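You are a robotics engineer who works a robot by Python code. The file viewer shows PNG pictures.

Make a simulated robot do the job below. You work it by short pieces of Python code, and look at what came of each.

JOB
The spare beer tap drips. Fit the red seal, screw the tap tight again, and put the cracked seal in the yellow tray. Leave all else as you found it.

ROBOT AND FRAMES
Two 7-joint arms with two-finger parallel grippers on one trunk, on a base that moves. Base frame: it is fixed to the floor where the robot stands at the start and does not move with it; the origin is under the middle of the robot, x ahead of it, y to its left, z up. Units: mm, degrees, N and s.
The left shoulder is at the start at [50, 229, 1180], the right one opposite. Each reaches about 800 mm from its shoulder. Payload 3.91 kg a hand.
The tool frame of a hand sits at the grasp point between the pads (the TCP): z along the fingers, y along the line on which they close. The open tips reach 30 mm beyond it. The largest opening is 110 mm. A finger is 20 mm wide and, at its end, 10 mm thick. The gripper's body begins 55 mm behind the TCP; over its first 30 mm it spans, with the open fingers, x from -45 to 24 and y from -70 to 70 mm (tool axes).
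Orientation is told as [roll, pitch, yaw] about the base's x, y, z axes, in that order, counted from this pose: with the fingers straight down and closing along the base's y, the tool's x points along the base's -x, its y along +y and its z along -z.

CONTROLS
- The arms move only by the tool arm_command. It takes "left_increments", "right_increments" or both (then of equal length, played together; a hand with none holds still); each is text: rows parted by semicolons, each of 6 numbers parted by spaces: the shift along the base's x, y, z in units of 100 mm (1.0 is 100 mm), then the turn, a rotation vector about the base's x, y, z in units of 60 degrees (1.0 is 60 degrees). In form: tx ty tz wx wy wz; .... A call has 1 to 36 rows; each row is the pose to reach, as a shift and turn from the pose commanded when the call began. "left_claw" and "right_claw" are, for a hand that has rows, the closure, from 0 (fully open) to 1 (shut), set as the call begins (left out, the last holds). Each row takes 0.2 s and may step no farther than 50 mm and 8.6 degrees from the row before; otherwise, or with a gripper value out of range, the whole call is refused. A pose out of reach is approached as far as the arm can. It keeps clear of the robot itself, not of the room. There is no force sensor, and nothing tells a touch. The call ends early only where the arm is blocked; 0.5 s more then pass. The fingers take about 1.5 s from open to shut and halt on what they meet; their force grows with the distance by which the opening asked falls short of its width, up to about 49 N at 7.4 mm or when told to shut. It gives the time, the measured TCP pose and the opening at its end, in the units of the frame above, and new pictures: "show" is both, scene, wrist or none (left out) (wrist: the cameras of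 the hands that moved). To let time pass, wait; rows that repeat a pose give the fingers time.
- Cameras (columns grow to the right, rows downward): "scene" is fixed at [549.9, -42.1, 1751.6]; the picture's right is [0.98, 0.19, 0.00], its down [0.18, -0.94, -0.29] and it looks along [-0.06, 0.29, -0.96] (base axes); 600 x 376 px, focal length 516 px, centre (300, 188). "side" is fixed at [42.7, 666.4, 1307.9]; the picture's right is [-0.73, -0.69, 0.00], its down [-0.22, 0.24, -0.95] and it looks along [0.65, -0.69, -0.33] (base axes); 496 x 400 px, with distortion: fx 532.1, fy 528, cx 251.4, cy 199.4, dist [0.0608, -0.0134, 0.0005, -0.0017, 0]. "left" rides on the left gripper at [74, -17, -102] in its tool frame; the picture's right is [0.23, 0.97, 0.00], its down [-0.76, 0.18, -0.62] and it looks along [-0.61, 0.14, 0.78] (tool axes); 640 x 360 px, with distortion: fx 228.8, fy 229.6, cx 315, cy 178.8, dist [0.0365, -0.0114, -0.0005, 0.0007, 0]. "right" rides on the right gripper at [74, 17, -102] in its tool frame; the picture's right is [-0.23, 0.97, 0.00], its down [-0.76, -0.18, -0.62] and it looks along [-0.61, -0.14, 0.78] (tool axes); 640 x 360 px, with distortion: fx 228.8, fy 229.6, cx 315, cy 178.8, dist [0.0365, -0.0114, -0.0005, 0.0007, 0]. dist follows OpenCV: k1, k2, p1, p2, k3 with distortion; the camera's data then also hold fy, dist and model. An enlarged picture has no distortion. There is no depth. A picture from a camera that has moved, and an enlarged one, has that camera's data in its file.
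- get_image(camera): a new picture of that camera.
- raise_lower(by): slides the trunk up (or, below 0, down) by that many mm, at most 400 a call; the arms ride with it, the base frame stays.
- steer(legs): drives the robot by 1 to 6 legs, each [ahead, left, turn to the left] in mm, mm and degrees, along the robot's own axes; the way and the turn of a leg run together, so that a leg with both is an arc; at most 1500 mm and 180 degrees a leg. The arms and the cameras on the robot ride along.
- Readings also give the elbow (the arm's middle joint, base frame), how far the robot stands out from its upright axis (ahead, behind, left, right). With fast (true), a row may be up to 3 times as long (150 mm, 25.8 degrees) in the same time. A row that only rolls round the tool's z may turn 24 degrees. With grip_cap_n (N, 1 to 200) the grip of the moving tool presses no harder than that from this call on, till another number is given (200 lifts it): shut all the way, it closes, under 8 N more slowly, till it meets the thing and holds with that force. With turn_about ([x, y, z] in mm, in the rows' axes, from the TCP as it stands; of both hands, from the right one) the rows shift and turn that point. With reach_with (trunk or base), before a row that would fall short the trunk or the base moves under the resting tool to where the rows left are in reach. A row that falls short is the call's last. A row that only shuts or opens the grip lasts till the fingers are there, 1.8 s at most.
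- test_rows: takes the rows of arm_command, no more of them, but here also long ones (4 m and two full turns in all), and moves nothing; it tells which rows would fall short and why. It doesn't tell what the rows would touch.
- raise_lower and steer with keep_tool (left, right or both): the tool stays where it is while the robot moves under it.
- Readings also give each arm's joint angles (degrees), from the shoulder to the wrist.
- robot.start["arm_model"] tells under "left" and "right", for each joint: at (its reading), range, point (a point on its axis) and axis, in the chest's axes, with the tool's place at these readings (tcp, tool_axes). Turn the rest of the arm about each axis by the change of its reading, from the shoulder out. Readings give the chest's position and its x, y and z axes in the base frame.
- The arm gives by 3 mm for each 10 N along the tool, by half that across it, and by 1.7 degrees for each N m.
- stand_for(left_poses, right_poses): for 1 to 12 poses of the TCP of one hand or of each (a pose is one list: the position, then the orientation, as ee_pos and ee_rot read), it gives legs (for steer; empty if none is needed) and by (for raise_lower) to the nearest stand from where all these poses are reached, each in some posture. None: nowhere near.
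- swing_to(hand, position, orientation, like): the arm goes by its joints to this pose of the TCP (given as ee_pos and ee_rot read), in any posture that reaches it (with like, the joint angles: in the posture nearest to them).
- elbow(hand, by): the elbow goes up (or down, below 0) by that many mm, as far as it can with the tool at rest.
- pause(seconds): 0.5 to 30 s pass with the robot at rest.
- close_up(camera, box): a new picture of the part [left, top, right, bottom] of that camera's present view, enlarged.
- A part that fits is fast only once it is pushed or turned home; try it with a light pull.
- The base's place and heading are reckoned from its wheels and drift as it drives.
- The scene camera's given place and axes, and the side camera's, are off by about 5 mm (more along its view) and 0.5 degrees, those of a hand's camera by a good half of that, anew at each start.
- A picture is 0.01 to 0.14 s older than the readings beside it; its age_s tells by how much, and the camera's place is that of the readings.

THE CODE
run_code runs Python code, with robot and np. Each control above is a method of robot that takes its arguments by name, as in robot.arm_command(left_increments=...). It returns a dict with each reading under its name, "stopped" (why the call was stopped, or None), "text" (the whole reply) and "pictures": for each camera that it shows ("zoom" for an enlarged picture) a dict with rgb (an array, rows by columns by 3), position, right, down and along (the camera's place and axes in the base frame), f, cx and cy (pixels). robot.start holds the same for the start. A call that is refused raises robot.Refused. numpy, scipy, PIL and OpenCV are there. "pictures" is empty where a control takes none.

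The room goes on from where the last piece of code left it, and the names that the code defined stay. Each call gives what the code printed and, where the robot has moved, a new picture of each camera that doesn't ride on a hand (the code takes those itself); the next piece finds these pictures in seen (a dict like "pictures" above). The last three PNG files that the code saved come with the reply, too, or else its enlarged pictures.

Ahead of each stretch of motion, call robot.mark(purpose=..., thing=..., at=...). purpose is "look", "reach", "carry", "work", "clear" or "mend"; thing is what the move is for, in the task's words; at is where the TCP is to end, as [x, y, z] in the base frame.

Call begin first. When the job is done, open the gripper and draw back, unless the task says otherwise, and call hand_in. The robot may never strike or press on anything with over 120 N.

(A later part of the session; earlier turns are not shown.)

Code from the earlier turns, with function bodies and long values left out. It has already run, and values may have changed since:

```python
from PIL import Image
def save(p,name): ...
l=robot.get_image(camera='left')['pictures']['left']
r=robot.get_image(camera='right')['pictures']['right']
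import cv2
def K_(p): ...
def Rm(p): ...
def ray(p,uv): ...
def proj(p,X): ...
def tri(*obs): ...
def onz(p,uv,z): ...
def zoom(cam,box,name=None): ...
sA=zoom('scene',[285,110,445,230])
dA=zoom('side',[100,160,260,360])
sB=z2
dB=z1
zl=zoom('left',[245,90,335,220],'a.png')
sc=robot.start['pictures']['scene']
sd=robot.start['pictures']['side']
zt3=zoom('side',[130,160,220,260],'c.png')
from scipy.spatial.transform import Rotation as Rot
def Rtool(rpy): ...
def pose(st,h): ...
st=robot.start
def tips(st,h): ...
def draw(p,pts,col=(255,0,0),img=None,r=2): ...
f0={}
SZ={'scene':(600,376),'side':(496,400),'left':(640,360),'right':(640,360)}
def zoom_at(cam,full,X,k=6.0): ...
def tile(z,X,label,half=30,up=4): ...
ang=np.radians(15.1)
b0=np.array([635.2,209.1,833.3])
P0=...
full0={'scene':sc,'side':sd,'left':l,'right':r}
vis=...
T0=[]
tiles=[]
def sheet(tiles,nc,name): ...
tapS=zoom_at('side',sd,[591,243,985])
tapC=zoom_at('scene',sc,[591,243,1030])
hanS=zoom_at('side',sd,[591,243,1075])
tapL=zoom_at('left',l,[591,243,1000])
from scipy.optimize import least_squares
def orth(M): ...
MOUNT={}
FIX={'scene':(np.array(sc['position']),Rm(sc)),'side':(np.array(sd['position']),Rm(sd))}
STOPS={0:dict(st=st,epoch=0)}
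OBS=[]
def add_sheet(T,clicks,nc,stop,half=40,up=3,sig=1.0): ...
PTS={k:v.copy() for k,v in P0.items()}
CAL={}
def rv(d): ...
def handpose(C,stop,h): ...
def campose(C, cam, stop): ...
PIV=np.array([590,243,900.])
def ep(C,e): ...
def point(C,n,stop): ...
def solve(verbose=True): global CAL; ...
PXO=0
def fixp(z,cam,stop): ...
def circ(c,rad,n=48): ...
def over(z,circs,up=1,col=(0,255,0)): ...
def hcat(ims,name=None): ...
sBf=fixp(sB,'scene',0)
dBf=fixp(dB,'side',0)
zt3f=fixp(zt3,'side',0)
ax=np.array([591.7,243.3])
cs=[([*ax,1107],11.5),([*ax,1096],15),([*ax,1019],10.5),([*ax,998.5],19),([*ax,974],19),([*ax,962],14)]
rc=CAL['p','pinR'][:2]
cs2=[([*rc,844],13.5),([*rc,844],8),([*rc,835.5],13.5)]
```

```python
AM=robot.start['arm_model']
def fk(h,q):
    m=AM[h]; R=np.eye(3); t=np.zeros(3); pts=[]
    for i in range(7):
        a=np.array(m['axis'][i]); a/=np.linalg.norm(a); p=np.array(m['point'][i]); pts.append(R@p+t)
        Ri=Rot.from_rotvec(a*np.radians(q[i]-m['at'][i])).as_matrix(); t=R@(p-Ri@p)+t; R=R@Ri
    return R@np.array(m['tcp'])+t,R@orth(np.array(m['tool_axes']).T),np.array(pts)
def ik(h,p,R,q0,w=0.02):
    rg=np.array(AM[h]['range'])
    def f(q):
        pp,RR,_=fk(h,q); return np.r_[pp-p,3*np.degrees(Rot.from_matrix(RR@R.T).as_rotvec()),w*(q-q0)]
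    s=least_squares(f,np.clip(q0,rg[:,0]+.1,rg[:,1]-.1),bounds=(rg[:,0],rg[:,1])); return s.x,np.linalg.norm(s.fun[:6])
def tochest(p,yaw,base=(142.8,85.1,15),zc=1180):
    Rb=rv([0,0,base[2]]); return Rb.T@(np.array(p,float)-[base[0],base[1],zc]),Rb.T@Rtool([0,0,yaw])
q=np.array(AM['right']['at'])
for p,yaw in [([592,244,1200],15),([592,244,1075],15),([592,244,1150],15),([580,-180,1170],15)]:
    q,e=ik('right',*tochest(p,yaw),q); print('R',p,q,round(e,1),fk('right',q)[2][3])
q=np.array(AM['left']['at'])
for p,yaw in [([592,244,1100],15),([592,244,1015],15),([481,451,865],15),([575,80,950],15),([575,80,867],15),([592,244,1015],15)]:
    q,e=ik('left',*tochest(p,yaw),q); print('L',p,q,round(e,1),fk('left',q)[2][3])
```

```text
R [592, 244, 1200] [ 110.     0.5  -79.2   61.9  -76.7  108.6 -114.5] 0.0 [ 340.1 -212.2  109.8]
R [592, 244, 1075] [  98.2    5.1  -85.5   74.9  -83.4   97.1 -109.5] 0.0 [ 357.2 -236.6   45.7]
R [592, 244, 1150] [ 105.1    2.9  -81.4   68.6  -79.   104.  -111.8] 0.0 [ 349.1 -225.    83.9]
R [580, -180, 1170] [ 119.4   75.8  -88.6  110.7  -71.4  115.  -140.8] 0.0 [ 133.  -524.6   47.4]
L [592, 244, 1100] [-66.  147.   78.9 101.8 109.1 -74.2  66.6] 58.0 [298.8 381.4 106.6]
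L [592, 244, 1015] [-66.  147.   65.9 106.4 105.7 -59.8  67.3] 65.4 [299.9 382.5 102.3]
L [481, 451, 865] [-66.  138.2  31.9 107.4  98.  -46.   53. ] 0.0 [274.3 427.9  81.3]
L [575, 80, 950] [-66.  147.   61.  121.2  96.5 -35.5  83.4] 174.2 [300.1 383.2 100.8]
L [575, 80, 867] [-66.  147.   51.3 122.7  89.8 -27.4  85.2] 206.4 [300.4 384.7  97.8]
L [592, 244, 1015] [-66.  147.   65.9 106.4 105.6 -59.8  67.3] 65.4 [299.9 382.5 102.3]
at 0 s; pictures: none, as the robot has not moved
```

```python
def rows(L): return '; '.join(' '.join('%.5f'%v for v in r_) for r_ in L)
p,R=tochest([592,244,1100],15); d=p+[0,0,1180]-np.array(st['left_ee_pos'])
print(d, robot.test_rows(left_increments=rows([np.r_[d/100,0,0,0]]))['text'])
p2,R2=tochest([575,80,867],15); d2=p2+[0,0,1180]-np.array(st['left_ee_pos'])
print(robot.test_rows(left_increments=rows([np.r_[d/100,0,0,0],np.r_[d2/100,0,0,0]]))['text'])
rng=np.random.default_rng(0); rg=np.array(AM['left']['range']); qL0=np.array(AM['left']['at'])
sols=[]
for i in range(60):
    q,e=ik('left',p,R,rng.uniform(rg[:,0],rg[:,1]),w=0.001)
    if e<0.5:
        path=np.array([fk('left',qL0+(q-qL0)*s)[0] for s in np.linspace(0,1,15)]); a=path[0]; u=(p-a)/np.linalg.norm(p-a)
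        dev=np.linalg.norm(path-a-np.outer(np.clip((path-a)@u,0,np.linalg.norm(p-a)),u),axis=1).max()
        sols.append((dev,q,fk('left',q)[2][3],path[:,2].min()))
for s in sorted(sols,key=lambda s:s[0])[:25]: print(round(s[0]),s[1],s[2],round(s[3]))
```

```text
[  74.5 -227.8 -110.2] left hand would fall short: row 1 (row 1: joint 1, 2 at its end (1 is at the shoulder); short by 101.0 mm and 0.0 degrees; another posture of the arm reaches the last pose; with reach_with the robot looks for a place from which the rows are in reach)
left hand would fall short: row 1, 2 (row 1: joint 1, 2 at its end (1 is at the shoulder); short by 101.0 mm and 0.0 degrees; another posture of the arm reaches the last pose; with reach_with the robot looks for a place from which the rows are in reach)
168 [ 126.5   11.7 -121.3   84.3  129.2  -75.2   57.2] [302.9 275.2 174.4] -98
185 [ 114.3   16.6 -103.6   84.3  113.7  -86.5   64.2] [327.7 299.2 120.1] -112
188 [ 111.7   17.2 -100.    84.3  110.9  -88.9   65.1] [331.8 301.6 108.6] -115
193 [107.   17.7 -93.5  84.3 106.  -93.3  66.6] [338.5 304.2  87.2] -121
196 [103.9  17.8 -89.1  84.3 102.7 -96.3  67.4] [342.5 304.5  72.5] -125
200 [  99.7   17.5  -83.4   84.3   98.4 -100.3   68.1] [346.9 303.3  53.3] -130
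222 [  85.6   13.4  -63.3   84.3   82.6 -115.    68.3] [355.5 283.5 -14.5] -152
222 [  85.6   13.4  -63.3   84.3   82.6 -115.    68.3] [355.5 283.5 -14.5] -152
222 [  85.6   13.4  -63.3   84.3   82.6 -115.    68.3] [355.5 283.5 -14.5] -152
222 [  85.6   13.4  -63.3   84.3   82.6 -115.    68.3] [355.5 283.5 -14.5] -152
222 [  85.6   13.4  -63.3   84.3   82.6 -115.    68.3] [355.5 283.5 -14.5] -152
222 [  85.6   13.4  -63.3   84.3   82.6 -115.    68.3] [355.5 283.5 -14.5] -152
311 [ 136.2    3.9 -136.8   84.3  -33.7   66.6 -132.8] [275.1 236.4 213.9] -80
331 [ 112.7   17.  -101.4   84.3  -68.    88.  -115.2] [330.3 300.7 113.1] -80
332 [ 110.1   17.4  -97.8   84.3  -70.8   90.4 -114.3] [334.2 302.8 101.3] -80
333 [ 107.3   17.7  -93.9   84.3  -73.8   93.1 -113.5] [338.2 304.1  88.4] -80
334 [  99.7   17.5  -83.3   84.3  -81.6  100.4 -111.9] [346.9 303.2  53.1] -80
334 [  94.4   16.6  -75.9   84.3  -87.2  105.7 -111.3] [351.4 298.8  28.2] -80
334 [  92.8   16.2  -73.7   84.3  -88.9  107.3 -111.3] [352.4 296.9  20.7] -80
334 [  85.6   13.4  -63.3   84.3  -97.4  115.  -111.7] [355.5 283.5 -14.4] -82
at 0 s; pictures: scene, side
```

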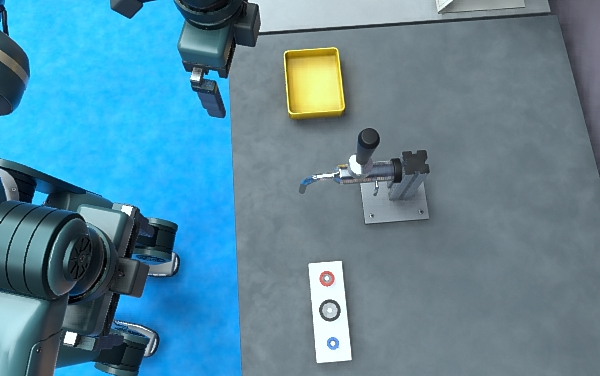

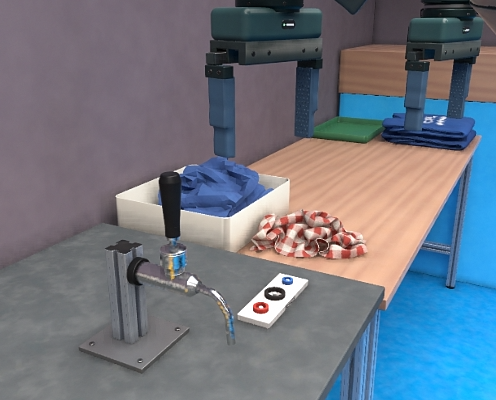

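```python
robot.mark(purpose='reach',thing='beer tap handle',at=[592,244,1072])
s1=robot.steer(legs=[[153,66,15]])
print(s1['text'])
fullL=robot.get_image(camera='left')['pictures']['left']; fullR=robot.get_image(camera='right')['pictures']['right']
Image.fromarray(np.vstack([fullL['rgb'],fullR['rgb']]).astype(np.uint8)).save('a.png')
```

```text
t: 1.8
left_ee_pos: [463.0, 445.2, 1208.0]
left_ee_rot: [0.0, 0.0, 14.8]
left_finger_gap: 110.1
left_joint angles: [-25.0, 134.1, 44.8, 101.9, 130.6, -91.4, 39.0]
left_elbow: [181.4, 552.3, 1378.8]
right_ee_pos: [486.5, 163.8, 1198.9]
right_ee_rot: [0.0, 0.0, 14.9]
right_finger_gap: 110.0
right_joint angles: [109.3, 15.8, -72.2, 99.1, -66.8, 108.5, -89.8]
right_elbow: [543.2, -113.6, 1285.2]
trunk travel left (down, up): [-400.0, 103.0]
robot x, y, heading: [143.2, 82.9, 15.2]
stands out: [449.0, 295.0, 517.0, 354.0]
chest position: [144.1, 86.5, 1180.8]
chest axes: [[0.9662, 0.2578, -0.0005], [-0.2578, 0.9662, -0.0004], [0.0004, 0.0005, 1.0]]
at 2 s; pictures: scene, side, a.png
```

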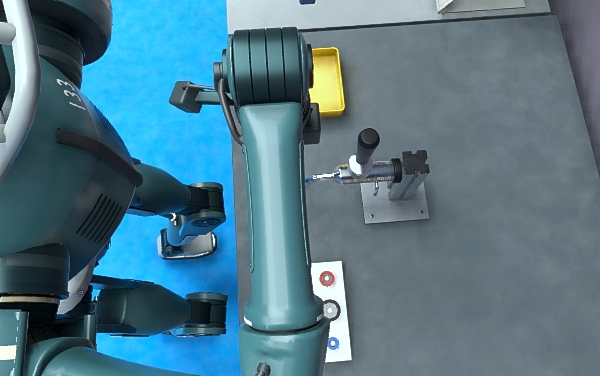

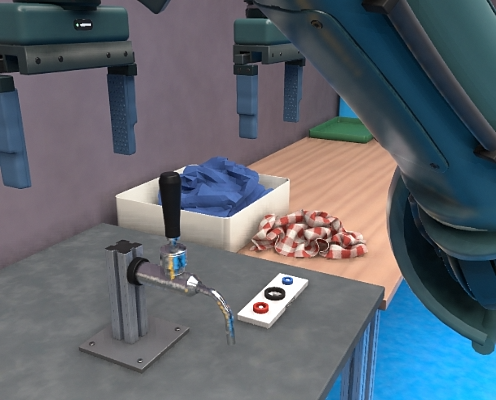

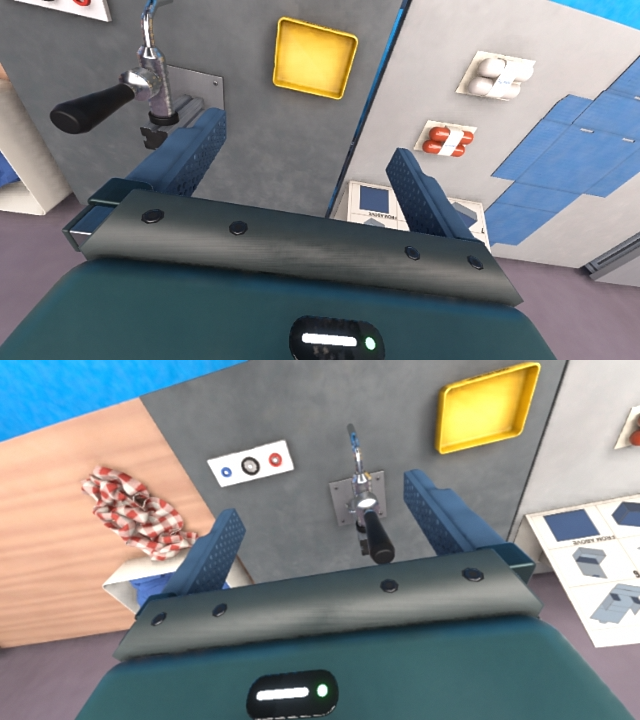

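```python
STOPS[1]=dict(st=s1,epoch=1)
def gather(stop,vis,name='a.png',nc=5):
    T=[];tiles=[]
    for cam,ns in vis.items():
        full=robot.get_image(camera=cam)['pictures'][cam]; ff=fixp(full,cam,stop)
        for n in ns:
            X=point(CAL,n,stop) if (isinstance(n,tuple) or ('p',n) in CAL) else PTS[n]
            z=zoom_at(cam,ff,X); t,o=tile(fixp(z,cam,stop),X,cam+' '+(n if isinstance(n,str) else '%s %d %d'%n[1:]),half=40,up=3); T.append((cam,n,z,o)); tiles.append(t)
    sheet(tiles,nc,name); return T
T1=gather(1,{'right':['pinR','pinK','pinB','b1','b2','b3'],'left':['b3','pinR'],'side':[('F','left',-1,-1),('F','left',1,-1),('F','left',1,1),('F','right',-1,-1),('F','right',1,-1),('F','right',1,1)]})
hR=zoom_at('right',fixp(fullR,'right',1),[592,244,1070],k=5); hL=zoom_at('left',fixp(fullL,'left',1),[592,244,1060],k=4)
```

```text
at 2 s; pictures: a.png
```

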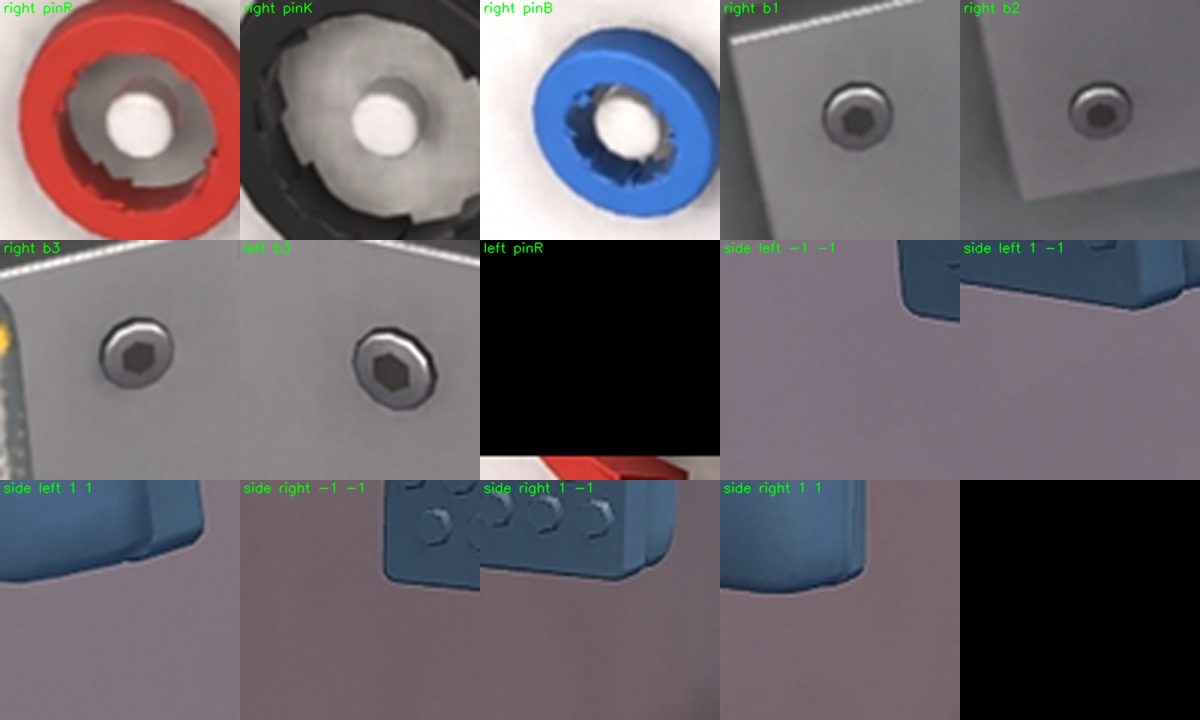

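```python
add_sheet(T1[:8],[(139,125),(385,124),(627,128),(857,120),(1101,115),(138,357),(391,373),None],5,1)
add_sheet(T1,[None]*8+[(904,313),(1133,308),(204,538),(385,580),(622,579),(864,571)],5,1,sig=2.5)
solve()
def W2B(X,e=1): Re,te=ep(CAL,e); return Re@np.array(X,float)+te
axW=np.array([591.8,244.5])
cs=[(W2B([*axW,zz]),rr) for zz,rr in [(1107,11.5),(1096,15),(1018,10.5),(997.5,18.5),(973,18.5),(961.5,14)]]
print(cs[0],cs[3])
hcat([over(fixp(hR,'right',1),cs,1.5)[:,200:800],over(fixp(hL,'left',1),cs,1.5)],'a.png')
```

```text
rms 0.2949113366813858 worst [('scene', 0, ('F', 'left', -1, -1), [-0.2, -0.8]), ('side', 0, ('F', 'left', 1, -1), [-0.8, 0.3]), ('right', 0, ('F', 'right', -1, 1), [-0.1, -0.7]), ('side', 0, ('F', 'left', 1, 1), [0.7, -0.6])]
('c', 'scene') [0.48, -2.08, -1.98, 0.09, -0.11, -0.0]
('c', 'side') [0.25, 0.99, 4.35, 0.13, 0.11, 0.17]
('c', 'left') [0.57, 0.35, -1.26, 0.17, -0.31, 0.06]
('c', 'right') [-0.76, 0.67, -2.91, -0.27, 0.17, 0.15]
fing [-0.27, 0.61, 0.22]
('h', 0, 'left') [0.04, 0.04, -0.31, -0.01, -0.01, -0.01]
('h', 0, 'right') [-0.07, -0.06, -0.03, -0.01, 0.02, 0.0]
('h', 1, 'left') [-0.09, -0.19, 0.26, -0.0, 0.0, 0.01]
('h', 1, 'right') [0.09, 0.19, 0.09, 0.02, 0.01, -0.03]
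('e', 1) [0.04, 2.27, -0.86, -0.07, -0.06, -0.0]
('p', 'b1') [637.33, 209.89, 831.35]
('p', 'b2') [725.92, 235.0, 830.71]
('p', 'b3') [612.44, 298.18, 831.19]
('p', 'b4') [700.96, 322.93, 831.09]
('p', 'pinB') [605.77, -25.19, 839.37]
('p', 'pinK') [591.04, 27.44, 839.17]
('p', 'pinR') [576.29, 80.11, 839.44]
(array([ 591.6,  247. , 1106.1]), 11.5) (array([591.7, 246.9, 996.6]), 18.5)
at 2 s; pictures: a.png
```

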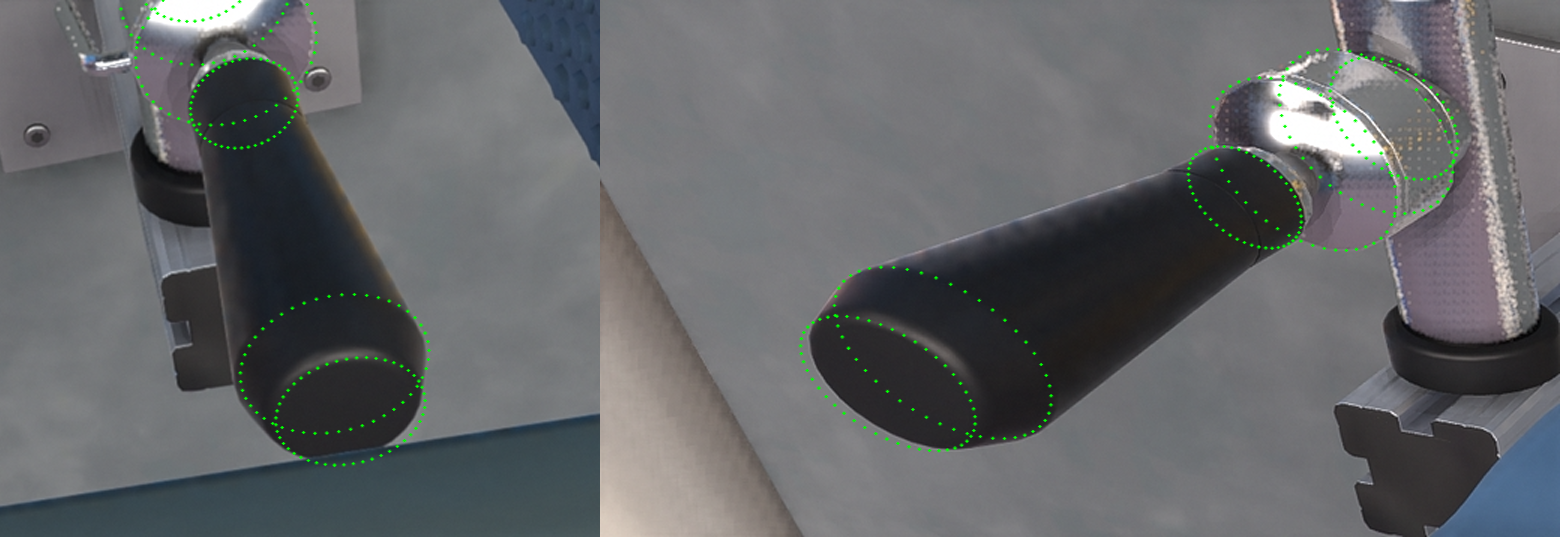

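```python
PTS['htop']=np.array([591.8,244.5,1106]); PTS['ctop']=np.array([591.8,244.5,996.5])
OBS+= [('scene',0,sB,np.array([310,71.]),'htop',1.5),('side',0,zt3,np.array([227,53.]),'htop',1.5),('right',1,hR,np.array([364.7,270]),'htop',1.5),('left',1,hL,np.array([195.3,256]),'htop',1.5),
       ('scene',0,sB,np.array([271,193.]),'ctop',2),('side',0,dB,np.array([229,156.]),'ctop',1.5),('left',1,hL,np.array([(1309-600)/1.5,162/1.5]),'ctop',2)]
solve()
print(point(CAL,'htop',1),point(CAL,'ctop',1))
def smooth(n): s=np.arange(1,n+1)/n; return s*s*(3-2*s)
pR,_=handpose(CAL,1,'right'); print(pR)
tgt=point(CAL,'htop',1)*[1,1,0]+[0,0,1150]
n=30; s=np.arange(1,n+1)/n
L=[np.r_[(tgt-pR)*k/100,0,0,-250*k/60] for k in s]
print(robot.test_rows(right_increments=rows(L))['text'])
for yw in (-250,-265,-275,-285):
    L=[np.r_[(tgt-pR)*k/100,0,0,yw*k/60] for k in np.arange(1,35)/34]+[np.r_[(tgt-pR-[0,0,78])/100,0,0,yw/60]]
    print(yw,robot.test_rows(right_increments=rows(L))['text'])
```

```text
rms 0.32659791972436025 worst [('left', 1, 'ctop', [-0.4, 1.1]), ('right', 0, ('F', 'right', -1, 1), [-0.3, -0.8]), ('right', 1, 'htop', [0.3, 0.8]), ('scene', 0, ('F', 'left', -1, -1), [-0.1, -0.7])]
('c', 'scene') [0.58, -1.94, -2.06, 0.07, -0.1, 0.0]
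('c', 'side') [0.15, 1.14, 4.53, 0.12, 0.1, 0.15]
('c', 'left') [0.55, 0.3, -1.39, 0.19, -0.31, 0.05]
('c', 'right') [-0.82, 0.76, -3.15, -0.28, 0.15, 0.14]
fing [-0.26, 0.67, 0.23]
('h', 0, 'left') [0.03, 0.05, -0.31, -0.01, -0.01, -0.01]
('h', 0, 'right') [-0.06, -0.07, -0.04, -0.01, 0.01, 0.0]
('h', 1, 'left') [-0.11, -0.22, 0.2, 0.01, 0.0, 0.01]
('h', 1, 'right') [0.11, 0.22, 0.16, 0.03, 0.01, -0.03]
('e', 1) [-0.08, 2.36, -0.88, -0.07, -0.06, 0.0]
('p', 'b1') [637.2, 209.97, 831.69]
('p', 'b2') [725.69, 235.03, 831.27]
('p', 'b3') [612.37, 298.22, 831.52]
('p', 'b4') [700.81, 322.92, 831.45]
('p', 'ctop') [591.95, 244.47, 996.17]
('p', 'htop') [591.75, 244.42, 1106.25]
('p', 'pinB') [605.66, -25.06, 839.62]
('p', 'pinK') [590.94, 27.56, 839.43]
('p', 'pinR') [576.19, 80.22, 839.7]
[ 591.5  247.  1105.4] [591.8 247.  995.3]
[ 486.6  164.  1199.1]
every row is in reach
-250 every row is in reach
-265 every row is in reach
-275 every row is in reach
-285 every row is in reach
at 2 s; pictures: scene, side
```

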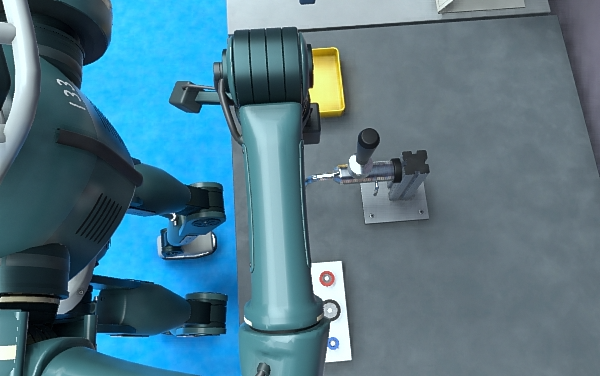

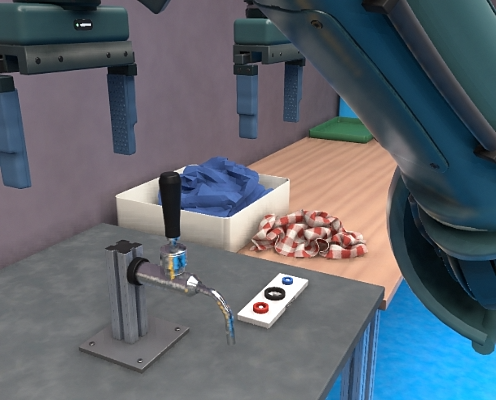

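```python
def prof(n,ramp=3):
    v=np.ones(n)
    for i in range(min(ramp,n//2)): v[i]=v[-1-i]=(i+1)/(ramp+1)
    return np.cumsum(v)/v.sum()
def show(s,hs=('left','right')):
    print('t',s['t'],'stopped',s['stopped'],'chest',s['chest position'])
    for h in hs: print(h,s[h+'_ee_pos'],s[h+'_ee_rot'],'gap',s[h+'_finger_gap'],'q',s[h+'_joint angles'])
AX=np.array([591.6,247.0])
robot.mark(purpose='reach',thing='beer tap handle (bonnet)',at=[591.6,247,1080])
tgt=np.array([*AX,1140.]); k=prof(34,3); d=tgt-pR
kxy=np.r_[prof(24,4),np.ones(10)]; kz=np.r_[np.zeros(10),prof(24,4)]
L=[np.r_[d[0]*a/100,d[1]*a/100,d[2]*b/100,0,0,-260*c/60] for a,b,c in zip(kxy,kz,k)]
s2=robot.arm_command(right_increments=rows(L),right_claw=0.45,show='wrist'); show(s2)
cmdR=tgt.copy(); yawR=15-260
STOPS[2]=dict(st=s2,epoch=1)
fullR=s2['pictures']['right']; save(fullR,'a.png')
cs=[(np.r_[AX,zz],rr) for zz,rr in [(1105.4,11.5),(1094.5,15),(1016.5,10.5),(995.5,18.5),(971,18.5)]]
hR2=zoom_at('right',fixp(fullR,'right',2),[*AX,1080],k=3); hS2=zoom_at('side',fixp(sd,'side',2),[*AX,1110],k=4)
hcat([over(fixp(hR2,'right',2),cs,1.5),over(fixp(hS2,'side',2),cs+[(p_,0) for p_ in tips(s2,'right')],1.5)],'b.png')
```

```text
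t 8.8 stopped None chest [143.8, 83.9, 1178.5]
left [463.1, 445.1, 1208.3] [0.0, 0.0, 14.8] gap 110.1 q [-25.0, 134.2, 44.9, 101.9, 130.6, -91.5, 38.9]
right [591.6, 246.9, 1140.2] [0.1, 0.0, 114.9] gap 60.6 q [129.5, -2.6, -121.7, 69.2, -40.6, 79.8, 135.5]
at 9 s; pictures: scene, side, a.png, b.png
```

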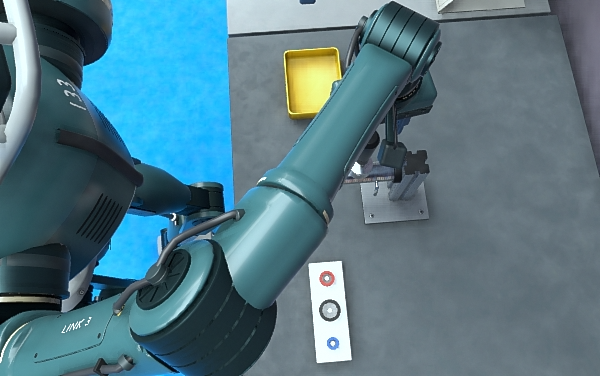

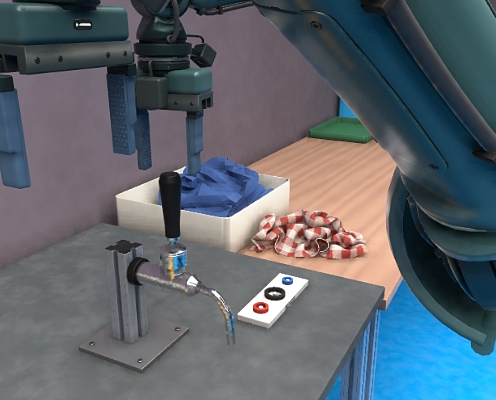

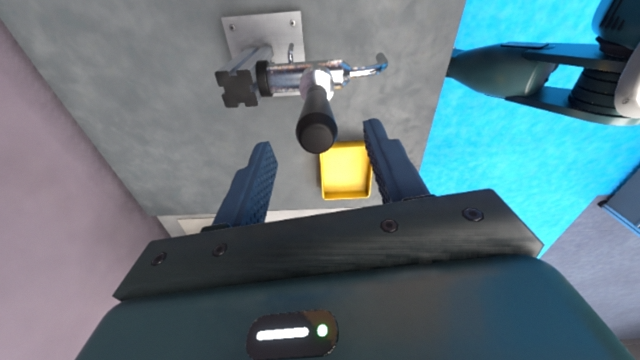

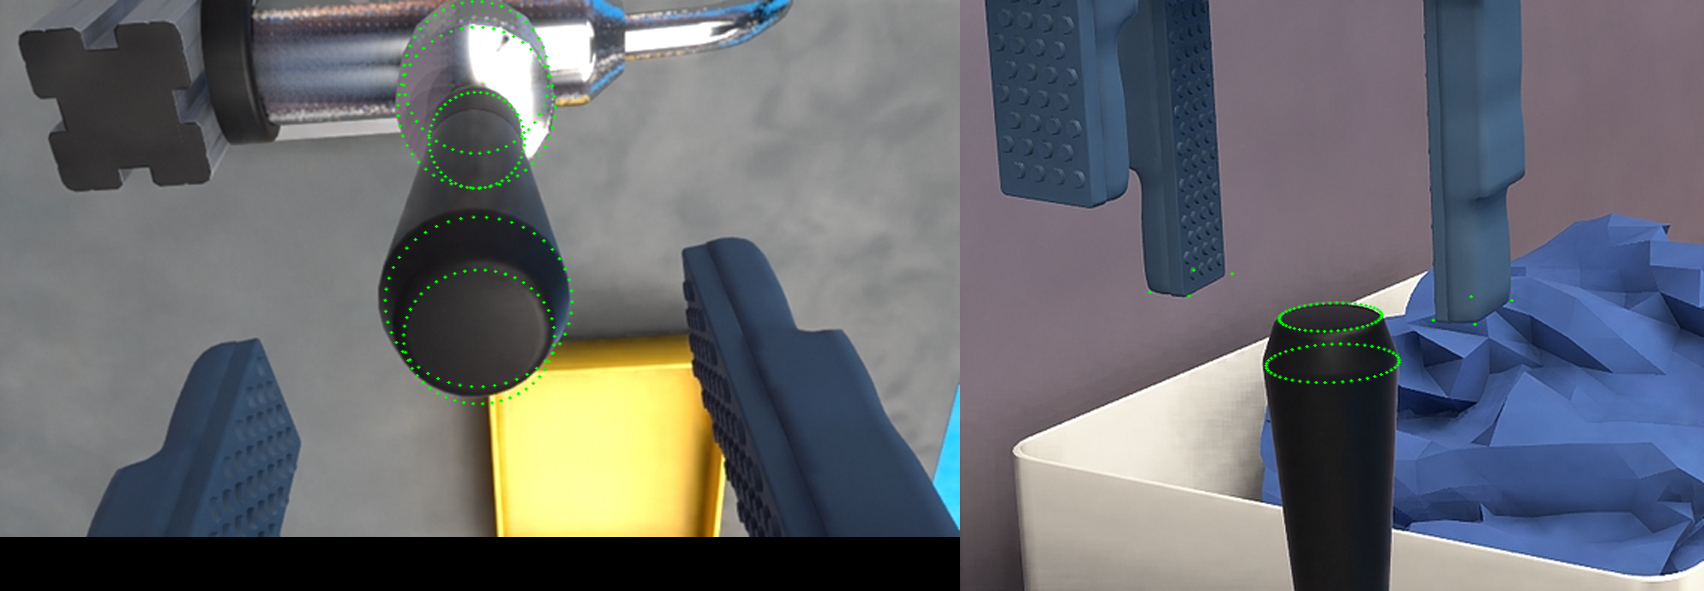

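```python
T2=gather(2,{'right':['b1','b2',('F','right',1,-1),('F','right',-1,-1),('F','right',1,1),('F','right',-1,1)],'side':[('F','right',1,1),('F','right',-1,1),('F','right',1,-1),('F','right',-1,-1)]})
hR2b=zoom_at('right',fixp(fullR,'right',2),[*AX,1102],k=6); save(hR2b,'b.png'); print(proj(fixp(hR2b,'right',2),point(CAL,'htop',2)))
```

```text
[321.4 191.7]
at 9 s; pictures: a.png, b.png
```

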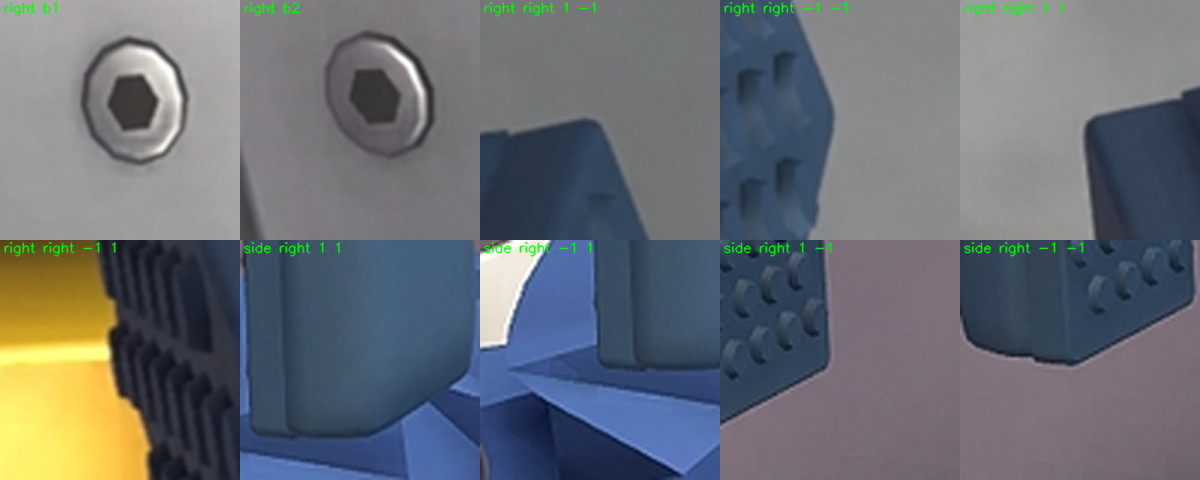

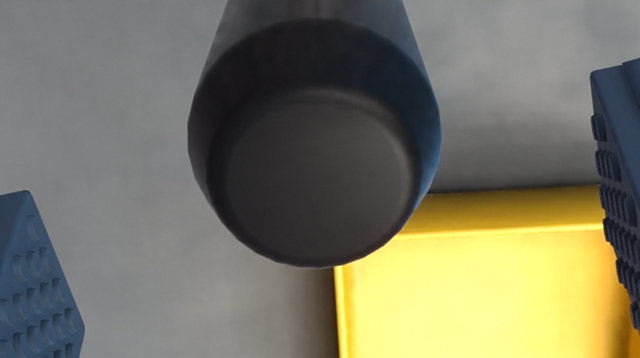

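```python
add_sheet(T2,[(133,102),(375,96)]+[None]*8,5,2)
add_sheet(T2,[None,None,(594,118),(835,110),(1086,121),None,None,(600,365),(829,366),(1075,364)],5,2,sig=2.5)
OBS.append(('right',2,hR2b,np.array([316.,180.]),'htop',2))
solve()
print(point(CAL,'htop',2),point(CAL,'ctop',2),handpose(CAL,2,'right')[0])
```

```text
rms 0.3653400202351393 worst [('right', 0, ('F', 'right', -1, 1), [-0.1, -1.3]), ('right', 1, 'htop', [-0.6, 1.1]), ('right', 2, ('F', 'right', -1, -1), [0.5, 1.1]), ('left', 1, 'ctop', [-0.5, 1.1])]
('c', 'scene') [1.67, -2.11, -2.69, 0.13, -0.01, -0.02]
('c', 'side') [-0.38, 1.07, 4.48, 0.14, 0.05, 0.23]
('c', 'left') [0.76, 0.54, -1.47, 0.1, -0.25, 0.07]
('c', 'right') [-0.32, 1.0, -3.17, -0.33, 0.3, 0.21]
fing [-0.29, 0.75, 0.28]
('h', 0, 'left') [0.07, 0.06, -0.39, -0.01, -0.01, 0.0]
('h', 0, 'right') [-0.14, -0.09, 0.1, -0.0, 0.0, 0.01]
('h', 1, 'left') [-0.03, -0.21, 0.15, -0.01, 0.0, 0.01]
('h', 1, 'right') [0.23, -0.09, 0.22, 0.04, 0.03, -0.07]
('h', 2, 'right') [-0.2, 0.29, -0.07, 0.01, -0.04, 0.02]
('e', 1) [0.11, 1.83, -0.73, -0.1, -0.04, -0.05]
('p', 'b1') [637.05, 209.35, 830.93]
('p', 'b2') [725.52, 234.24, 830.6]
('p', 'b3') [612.23, 297.72, 830.71]
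('p', 'b4') [700.68, 322.41, 830.58]
('p', 'ctop') [592.0, 244.08, 995.56]
('p', 'htop') [592.03, 244.15, 1105.69]
('p', 'pinB') [605.55, -26.02, 838.99]
('p', 'pinK') [590.81, 26.68, 838.78]
('p', 'pinR') [576.05, 79.42, 839.03]
[ 592.   246.3 1105. ] [592.  246.1 994.8] [ 591.4  247.2 1140.1]
at 9 s; pictures: none, as the robot has not moved
```

```python
def move(h,d,yaw=0,n=None,claw=None,ramp=2,**kw):
    d=np.array(d,float)
    if n is None: n=int(max(np.ceil(np.linalg.norm(d)/25),np.ceil(abs(yaw)/7),1))+ramp
    L=[np.r_[d*k/100,0,0,yaw*k/60] for k in prof(n,ramp)]
    a={h+'_increments':rows(L)}
    if claw is not None: a[h+'_claw']=claw
    return robot.arm_command(**a,**kw)
def grip(h,c,**kw): return robot.arm_command(**{h+'_increments':'0 0 0 0 0 0',h+'_claw':c},**kw)
s=move('right',[0.5,-0.8,-60],yaw=-14,n=6,claw=0.55); show(s,['right'])
cmdR=cmdR+[0.5,-0.8,-60]; yawR-=14
s3=grip('right',1.0,show='wrist'); show(s3,['right'])
STOPS[3]=dict(st=s3,epoch=1)
save(s3['pictures']['right'],'a.png')
bS3=zoom_at('side',fixp(sd,'side',3),[*AX,985],k=6); hS3=zoom_at('side',fixp(sd,'side',3),[*AX,1050],k=3)
hcat([bS3['rgb'].astype(np.uint8),hS3['rgb'].astype(np.uint8)],'b.png')
```

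```text
t 10.4 stopped None chest [144.1, 85.0, 1180.0]
right [592.4, 246.5, 1080.9] [0.1, 0.0, 100.6] gap 49.9 q [127.3, -4.3, -128.0, 74.0, -39.4, 70.2, 149.7]
t 11.1 stopped None chest [144.1, 85.0, 1180.0]
right [592.3, 246.6, 1081.0] [0.0, 0.1, 101.0] gap 28.7 q [127.3, -4.3, -128.0, 74.0, -39.5, 70.3, 149.5]
at 11 s; pictures: scene, side, a.png, b.png
```

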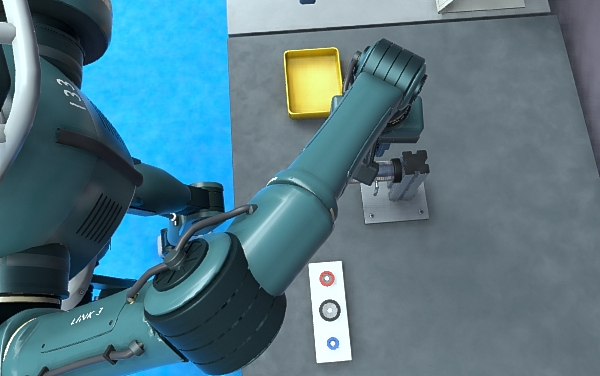

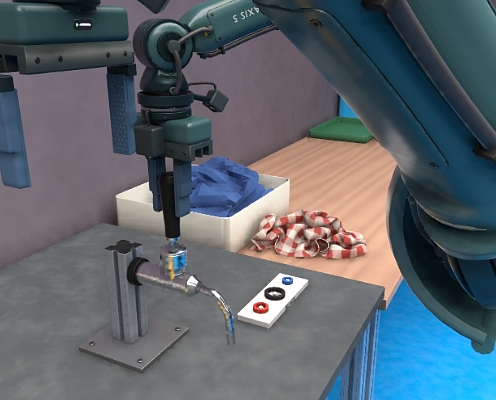

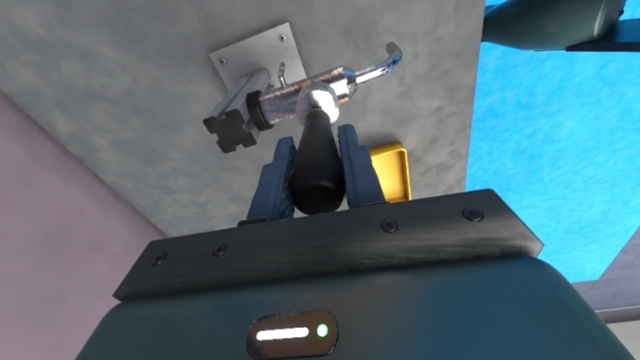

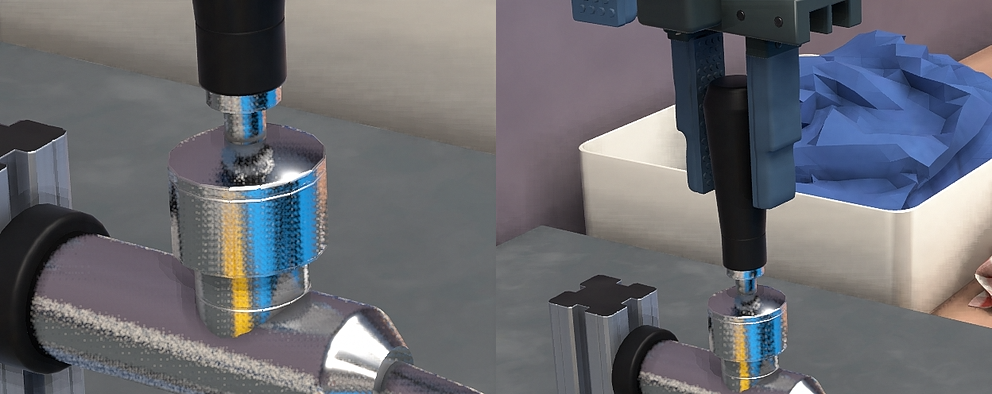

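```python
def roll(h,yaw,step=18,ramp=2,**kw):
    n=int(np.ceil(abs(yaw)/step))+ramp
    return robot.arm_command(**{h+'_increments':rows([[0,0,0,0,0,yaw*k/60] for k in prof(n,ramp)])},**kw)
robot.mark(purpose='work',thing='unscrew the tap bonnet',at=[592,246.3,1083])
s4=roll('right',124); yawR+=124; show(s4,['right'])
bS4=zoom_at('side',fixp(sd,'side',3),[*AX,985],k=6)
def big(z,box,up=3):
    return cv2.resize(z['rgb'].astype(np.uint8)[box[1]:box[3],box[0]:box[2]],None,fx=up,fy=up,interpolation=cv2.INTER_CUBIC)
BB=[150,60,350,350]
hcat([big(bS3,BB),big(bS4,BB)],'a.png')
def shift(za,zb,box=(190,70,305,125)):
    a=za['rgb'].astype(np.float32).mean(2); b=zb['rgb'].astype(np.float32).mean(2)
    t=a[box[1]:box[3],box[0]:box[2]]; m=cv2.matchTemplate(b,t,cv2.TM_CCOEFF_NORMED); y,x=np.unravel_index(m.argmax(),m.shape)
    f=lambda p,q,r_:(p-r_)/(2*(p-2*q+r_))
    return np.round([x+f(*m[y,x-1:x+2])-box[0],y+f(*m[y-1:y+2,x])-box[1]],2).tolist(),round(float(m.max()),2)
print(shift(bS3,bS4))
```

```text
t 13.3 stopped None chest [143.4, 86.2, 1177.6]
right [592.2, 247.1, 1080.2] [0.1, 0.2, -135.0] gap 28.4 q [115.7, 2.4, -109.5, 74.3, -60.1, 80.9, 34.9]
([0.05, -1.97], 0.97)
at 13 s; pictures: scene, side, a.png
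```

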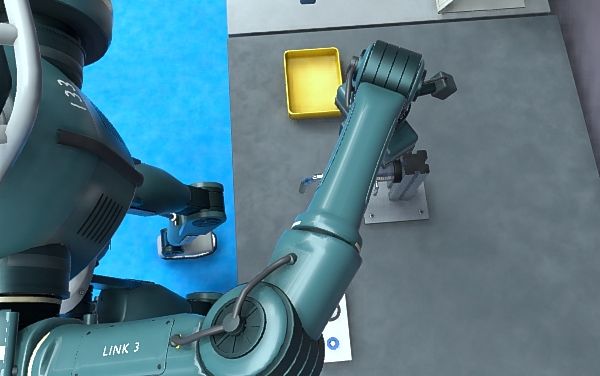

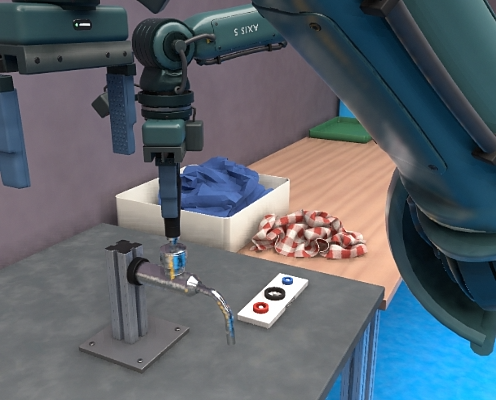

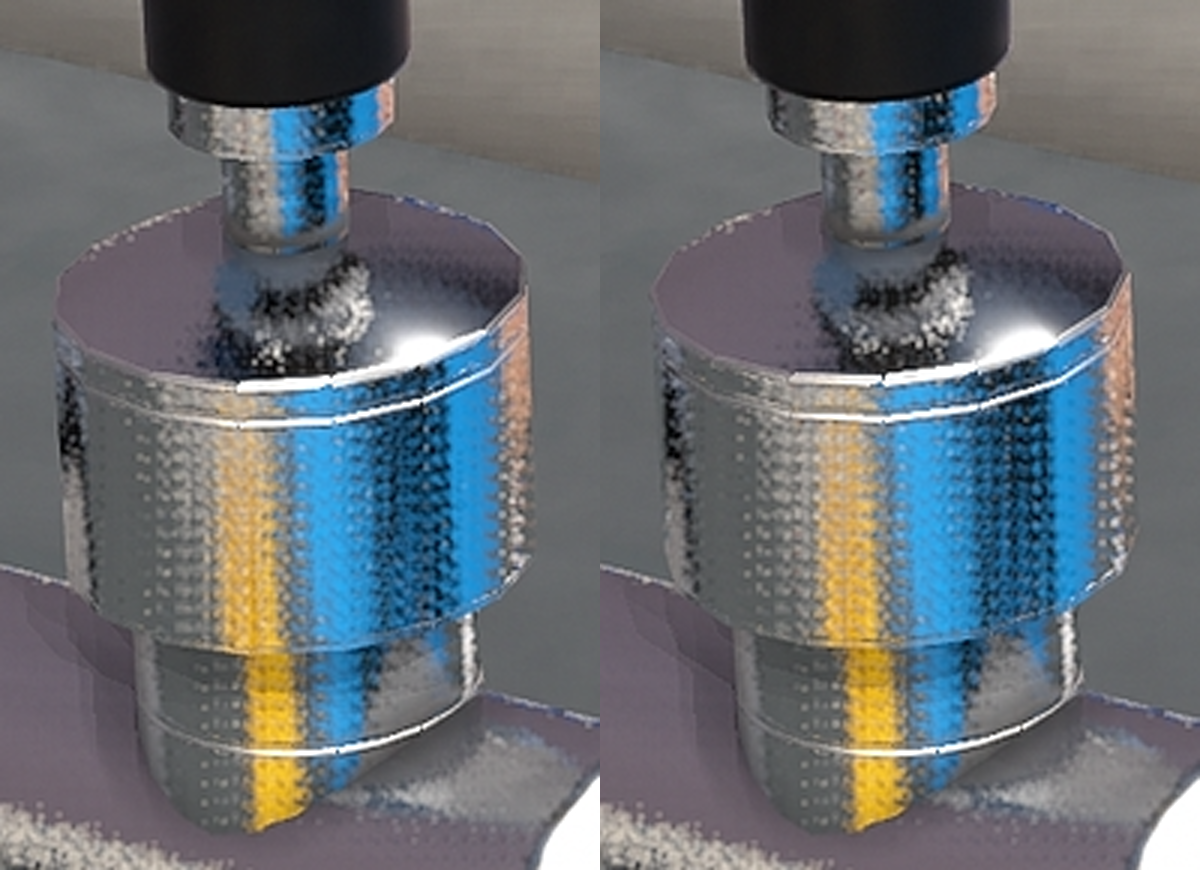

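```python
ys=[7]+list(7+189*prof(12,1)); 
ys=np.cumsum([7,14]+[18]*9+[10,5]); print(ys[-1])
L=[[0,0,0.03,0,0,y/60] for y in ys]
s5=robot.arm_command(right_increments=rows(L)); yawR+=ys[-1]; cmdR[2]+=3; show(s5,['right'])
bS5=zoom_at('side',fixp(sd,'side',3),[*AX,985],k=6)
hcat([big(bS3,BB),big(bS5,BB)],'a.png'); print(shift(bS3,bS5))
```

```text
198
t 16.2 stopped None chest [143.4, 86.6, 1177.8]
right [593.6, 245.2, 1082.0] [0.1, -0.1, 63.3] gap 28.4 q [103.4, 4.7, -91.6, 74.0, -76.9, 93.2, -158.8]
([-0.19, -5.38], 0.97)
at 16 s; pictures: scene, side, a.png
```

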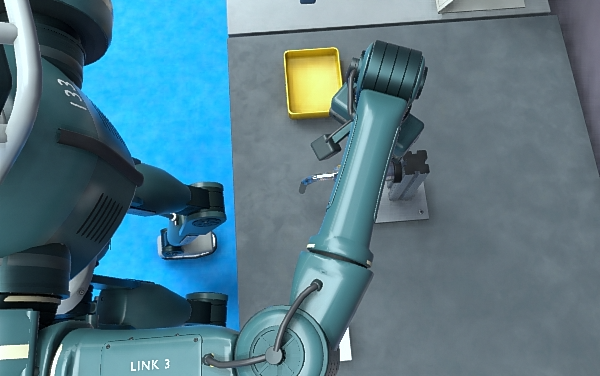

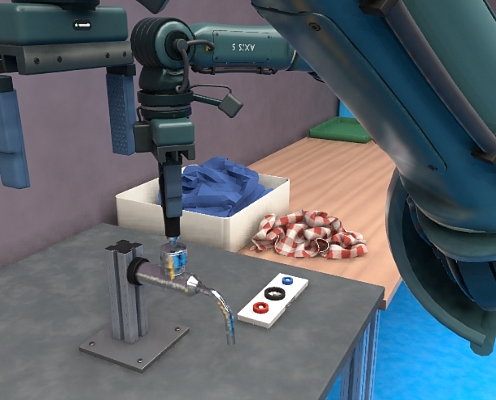

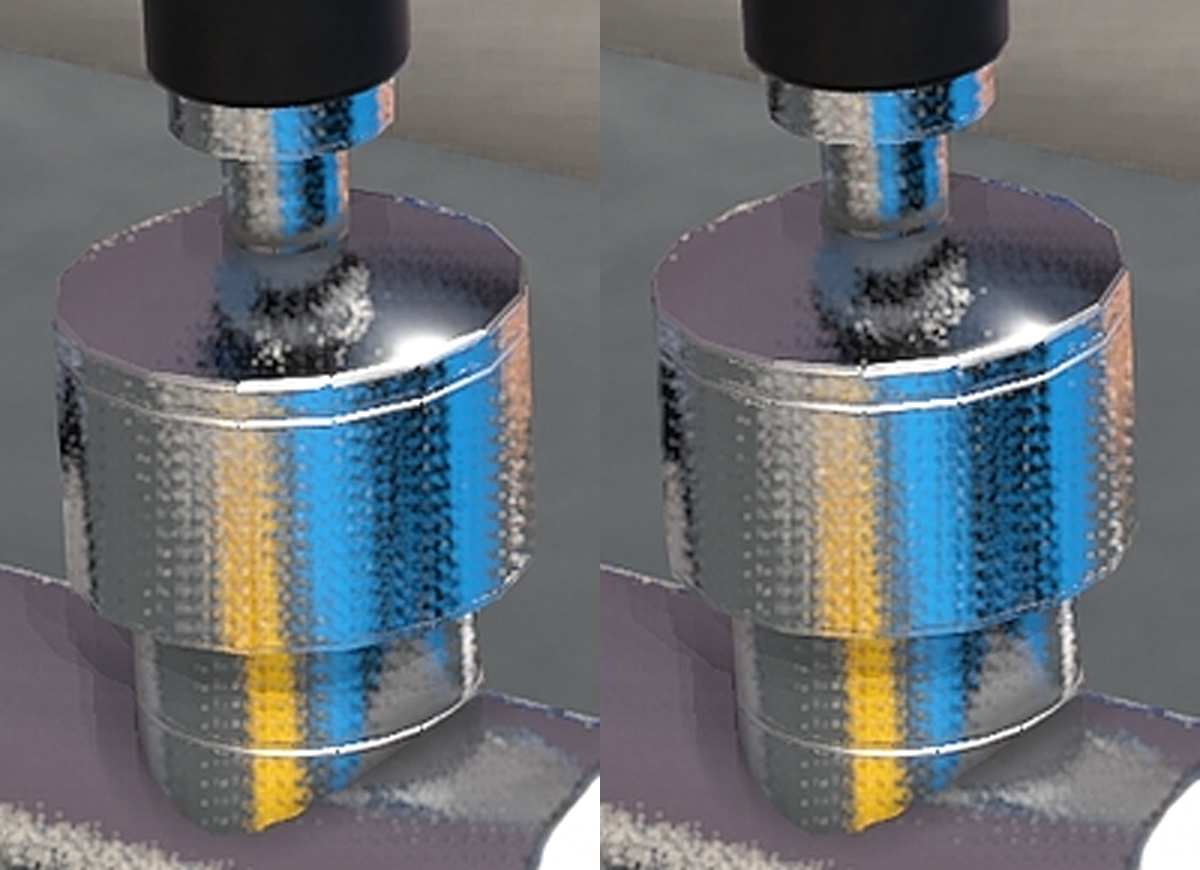

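```python
s=grip('right',0.58); show(s,['right'])
ys=np.cumsum([7,15]+[22]*9+[10,5]); print(ys[-1])
s=robot.arm_command(right_increments=rows([[0,0,-0.015,0,0,-y/60] for y in ys])); yawR-=ys[-1]; cmdR[2]-=1.5; show(s,['right'])
s=grip('right',1.0); show(s,['right'])
bS6=zoom_at('side',fixp(sd,'side',3),[*AX,985],k=6); print(shift(bS3,bS6))
ys=np.cumsum([7,15]+[20]*10+[9,4]); print(ys[-1])
s7=robot.arm_command(right_increments=rows([[0,0,0.035,0,0,y/60] for y in ys])); yawR+=ys[-1]; cmdR[2]+=3.5; show(s7,['right'])
bS7=zoom_at('side',fixp(sd,'side',3),[*AX,985],k=6); print(shift(bS3,bS7))
hcat([big(bS3,BB),big(bS7,BB)],'a.png'); print(cmdR,yawR)
```

```text
t 16.9 stopped None chest [143.2, 86.2, 1177.9]
right [592.4, 245.8, 1083.7] [0.2, 0.0, 62.9] gap 46.5 q [103.5, 4.7, -91.5, 73.8, -76.8, 93.3, -158.5]
235
t 19.9 stopped None chest [145.0, 85.2, 1181.1]
right [592.0, 245.1, 1080.6] [-0.1, 0.0, -172.2] gap 46.5 q [118.1, 1.5, -113.3, 74.4, -56.3, 78.5, 70.6]
t 21.3 stopped None chest [145.3, 85.7, 1181.1]
right [592.0, 245.5, 1080.6] [-0.2, 0.1, -172.3] gap 28.9 q [118.2, 1.6, -113.2, 74.6, -56.3, 78.4, 70.7]
([-0.12, -5.21], 0.97)
235
t 24.5 stopped None chest [144.0, 86.2, 1177.7]
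right [593.8, 247.6, 1083.6] [-0.1, -0.1, 63.1] gap 28.9 q [103.6, 4.7, -91.5, 74.1, -77.0, 93.2, -158.5]
([-0.29, -9.15], 0.96)
[ 592.1  246.2 1085. ] 63
at 24 s; pictures: scene, side, a.png
```

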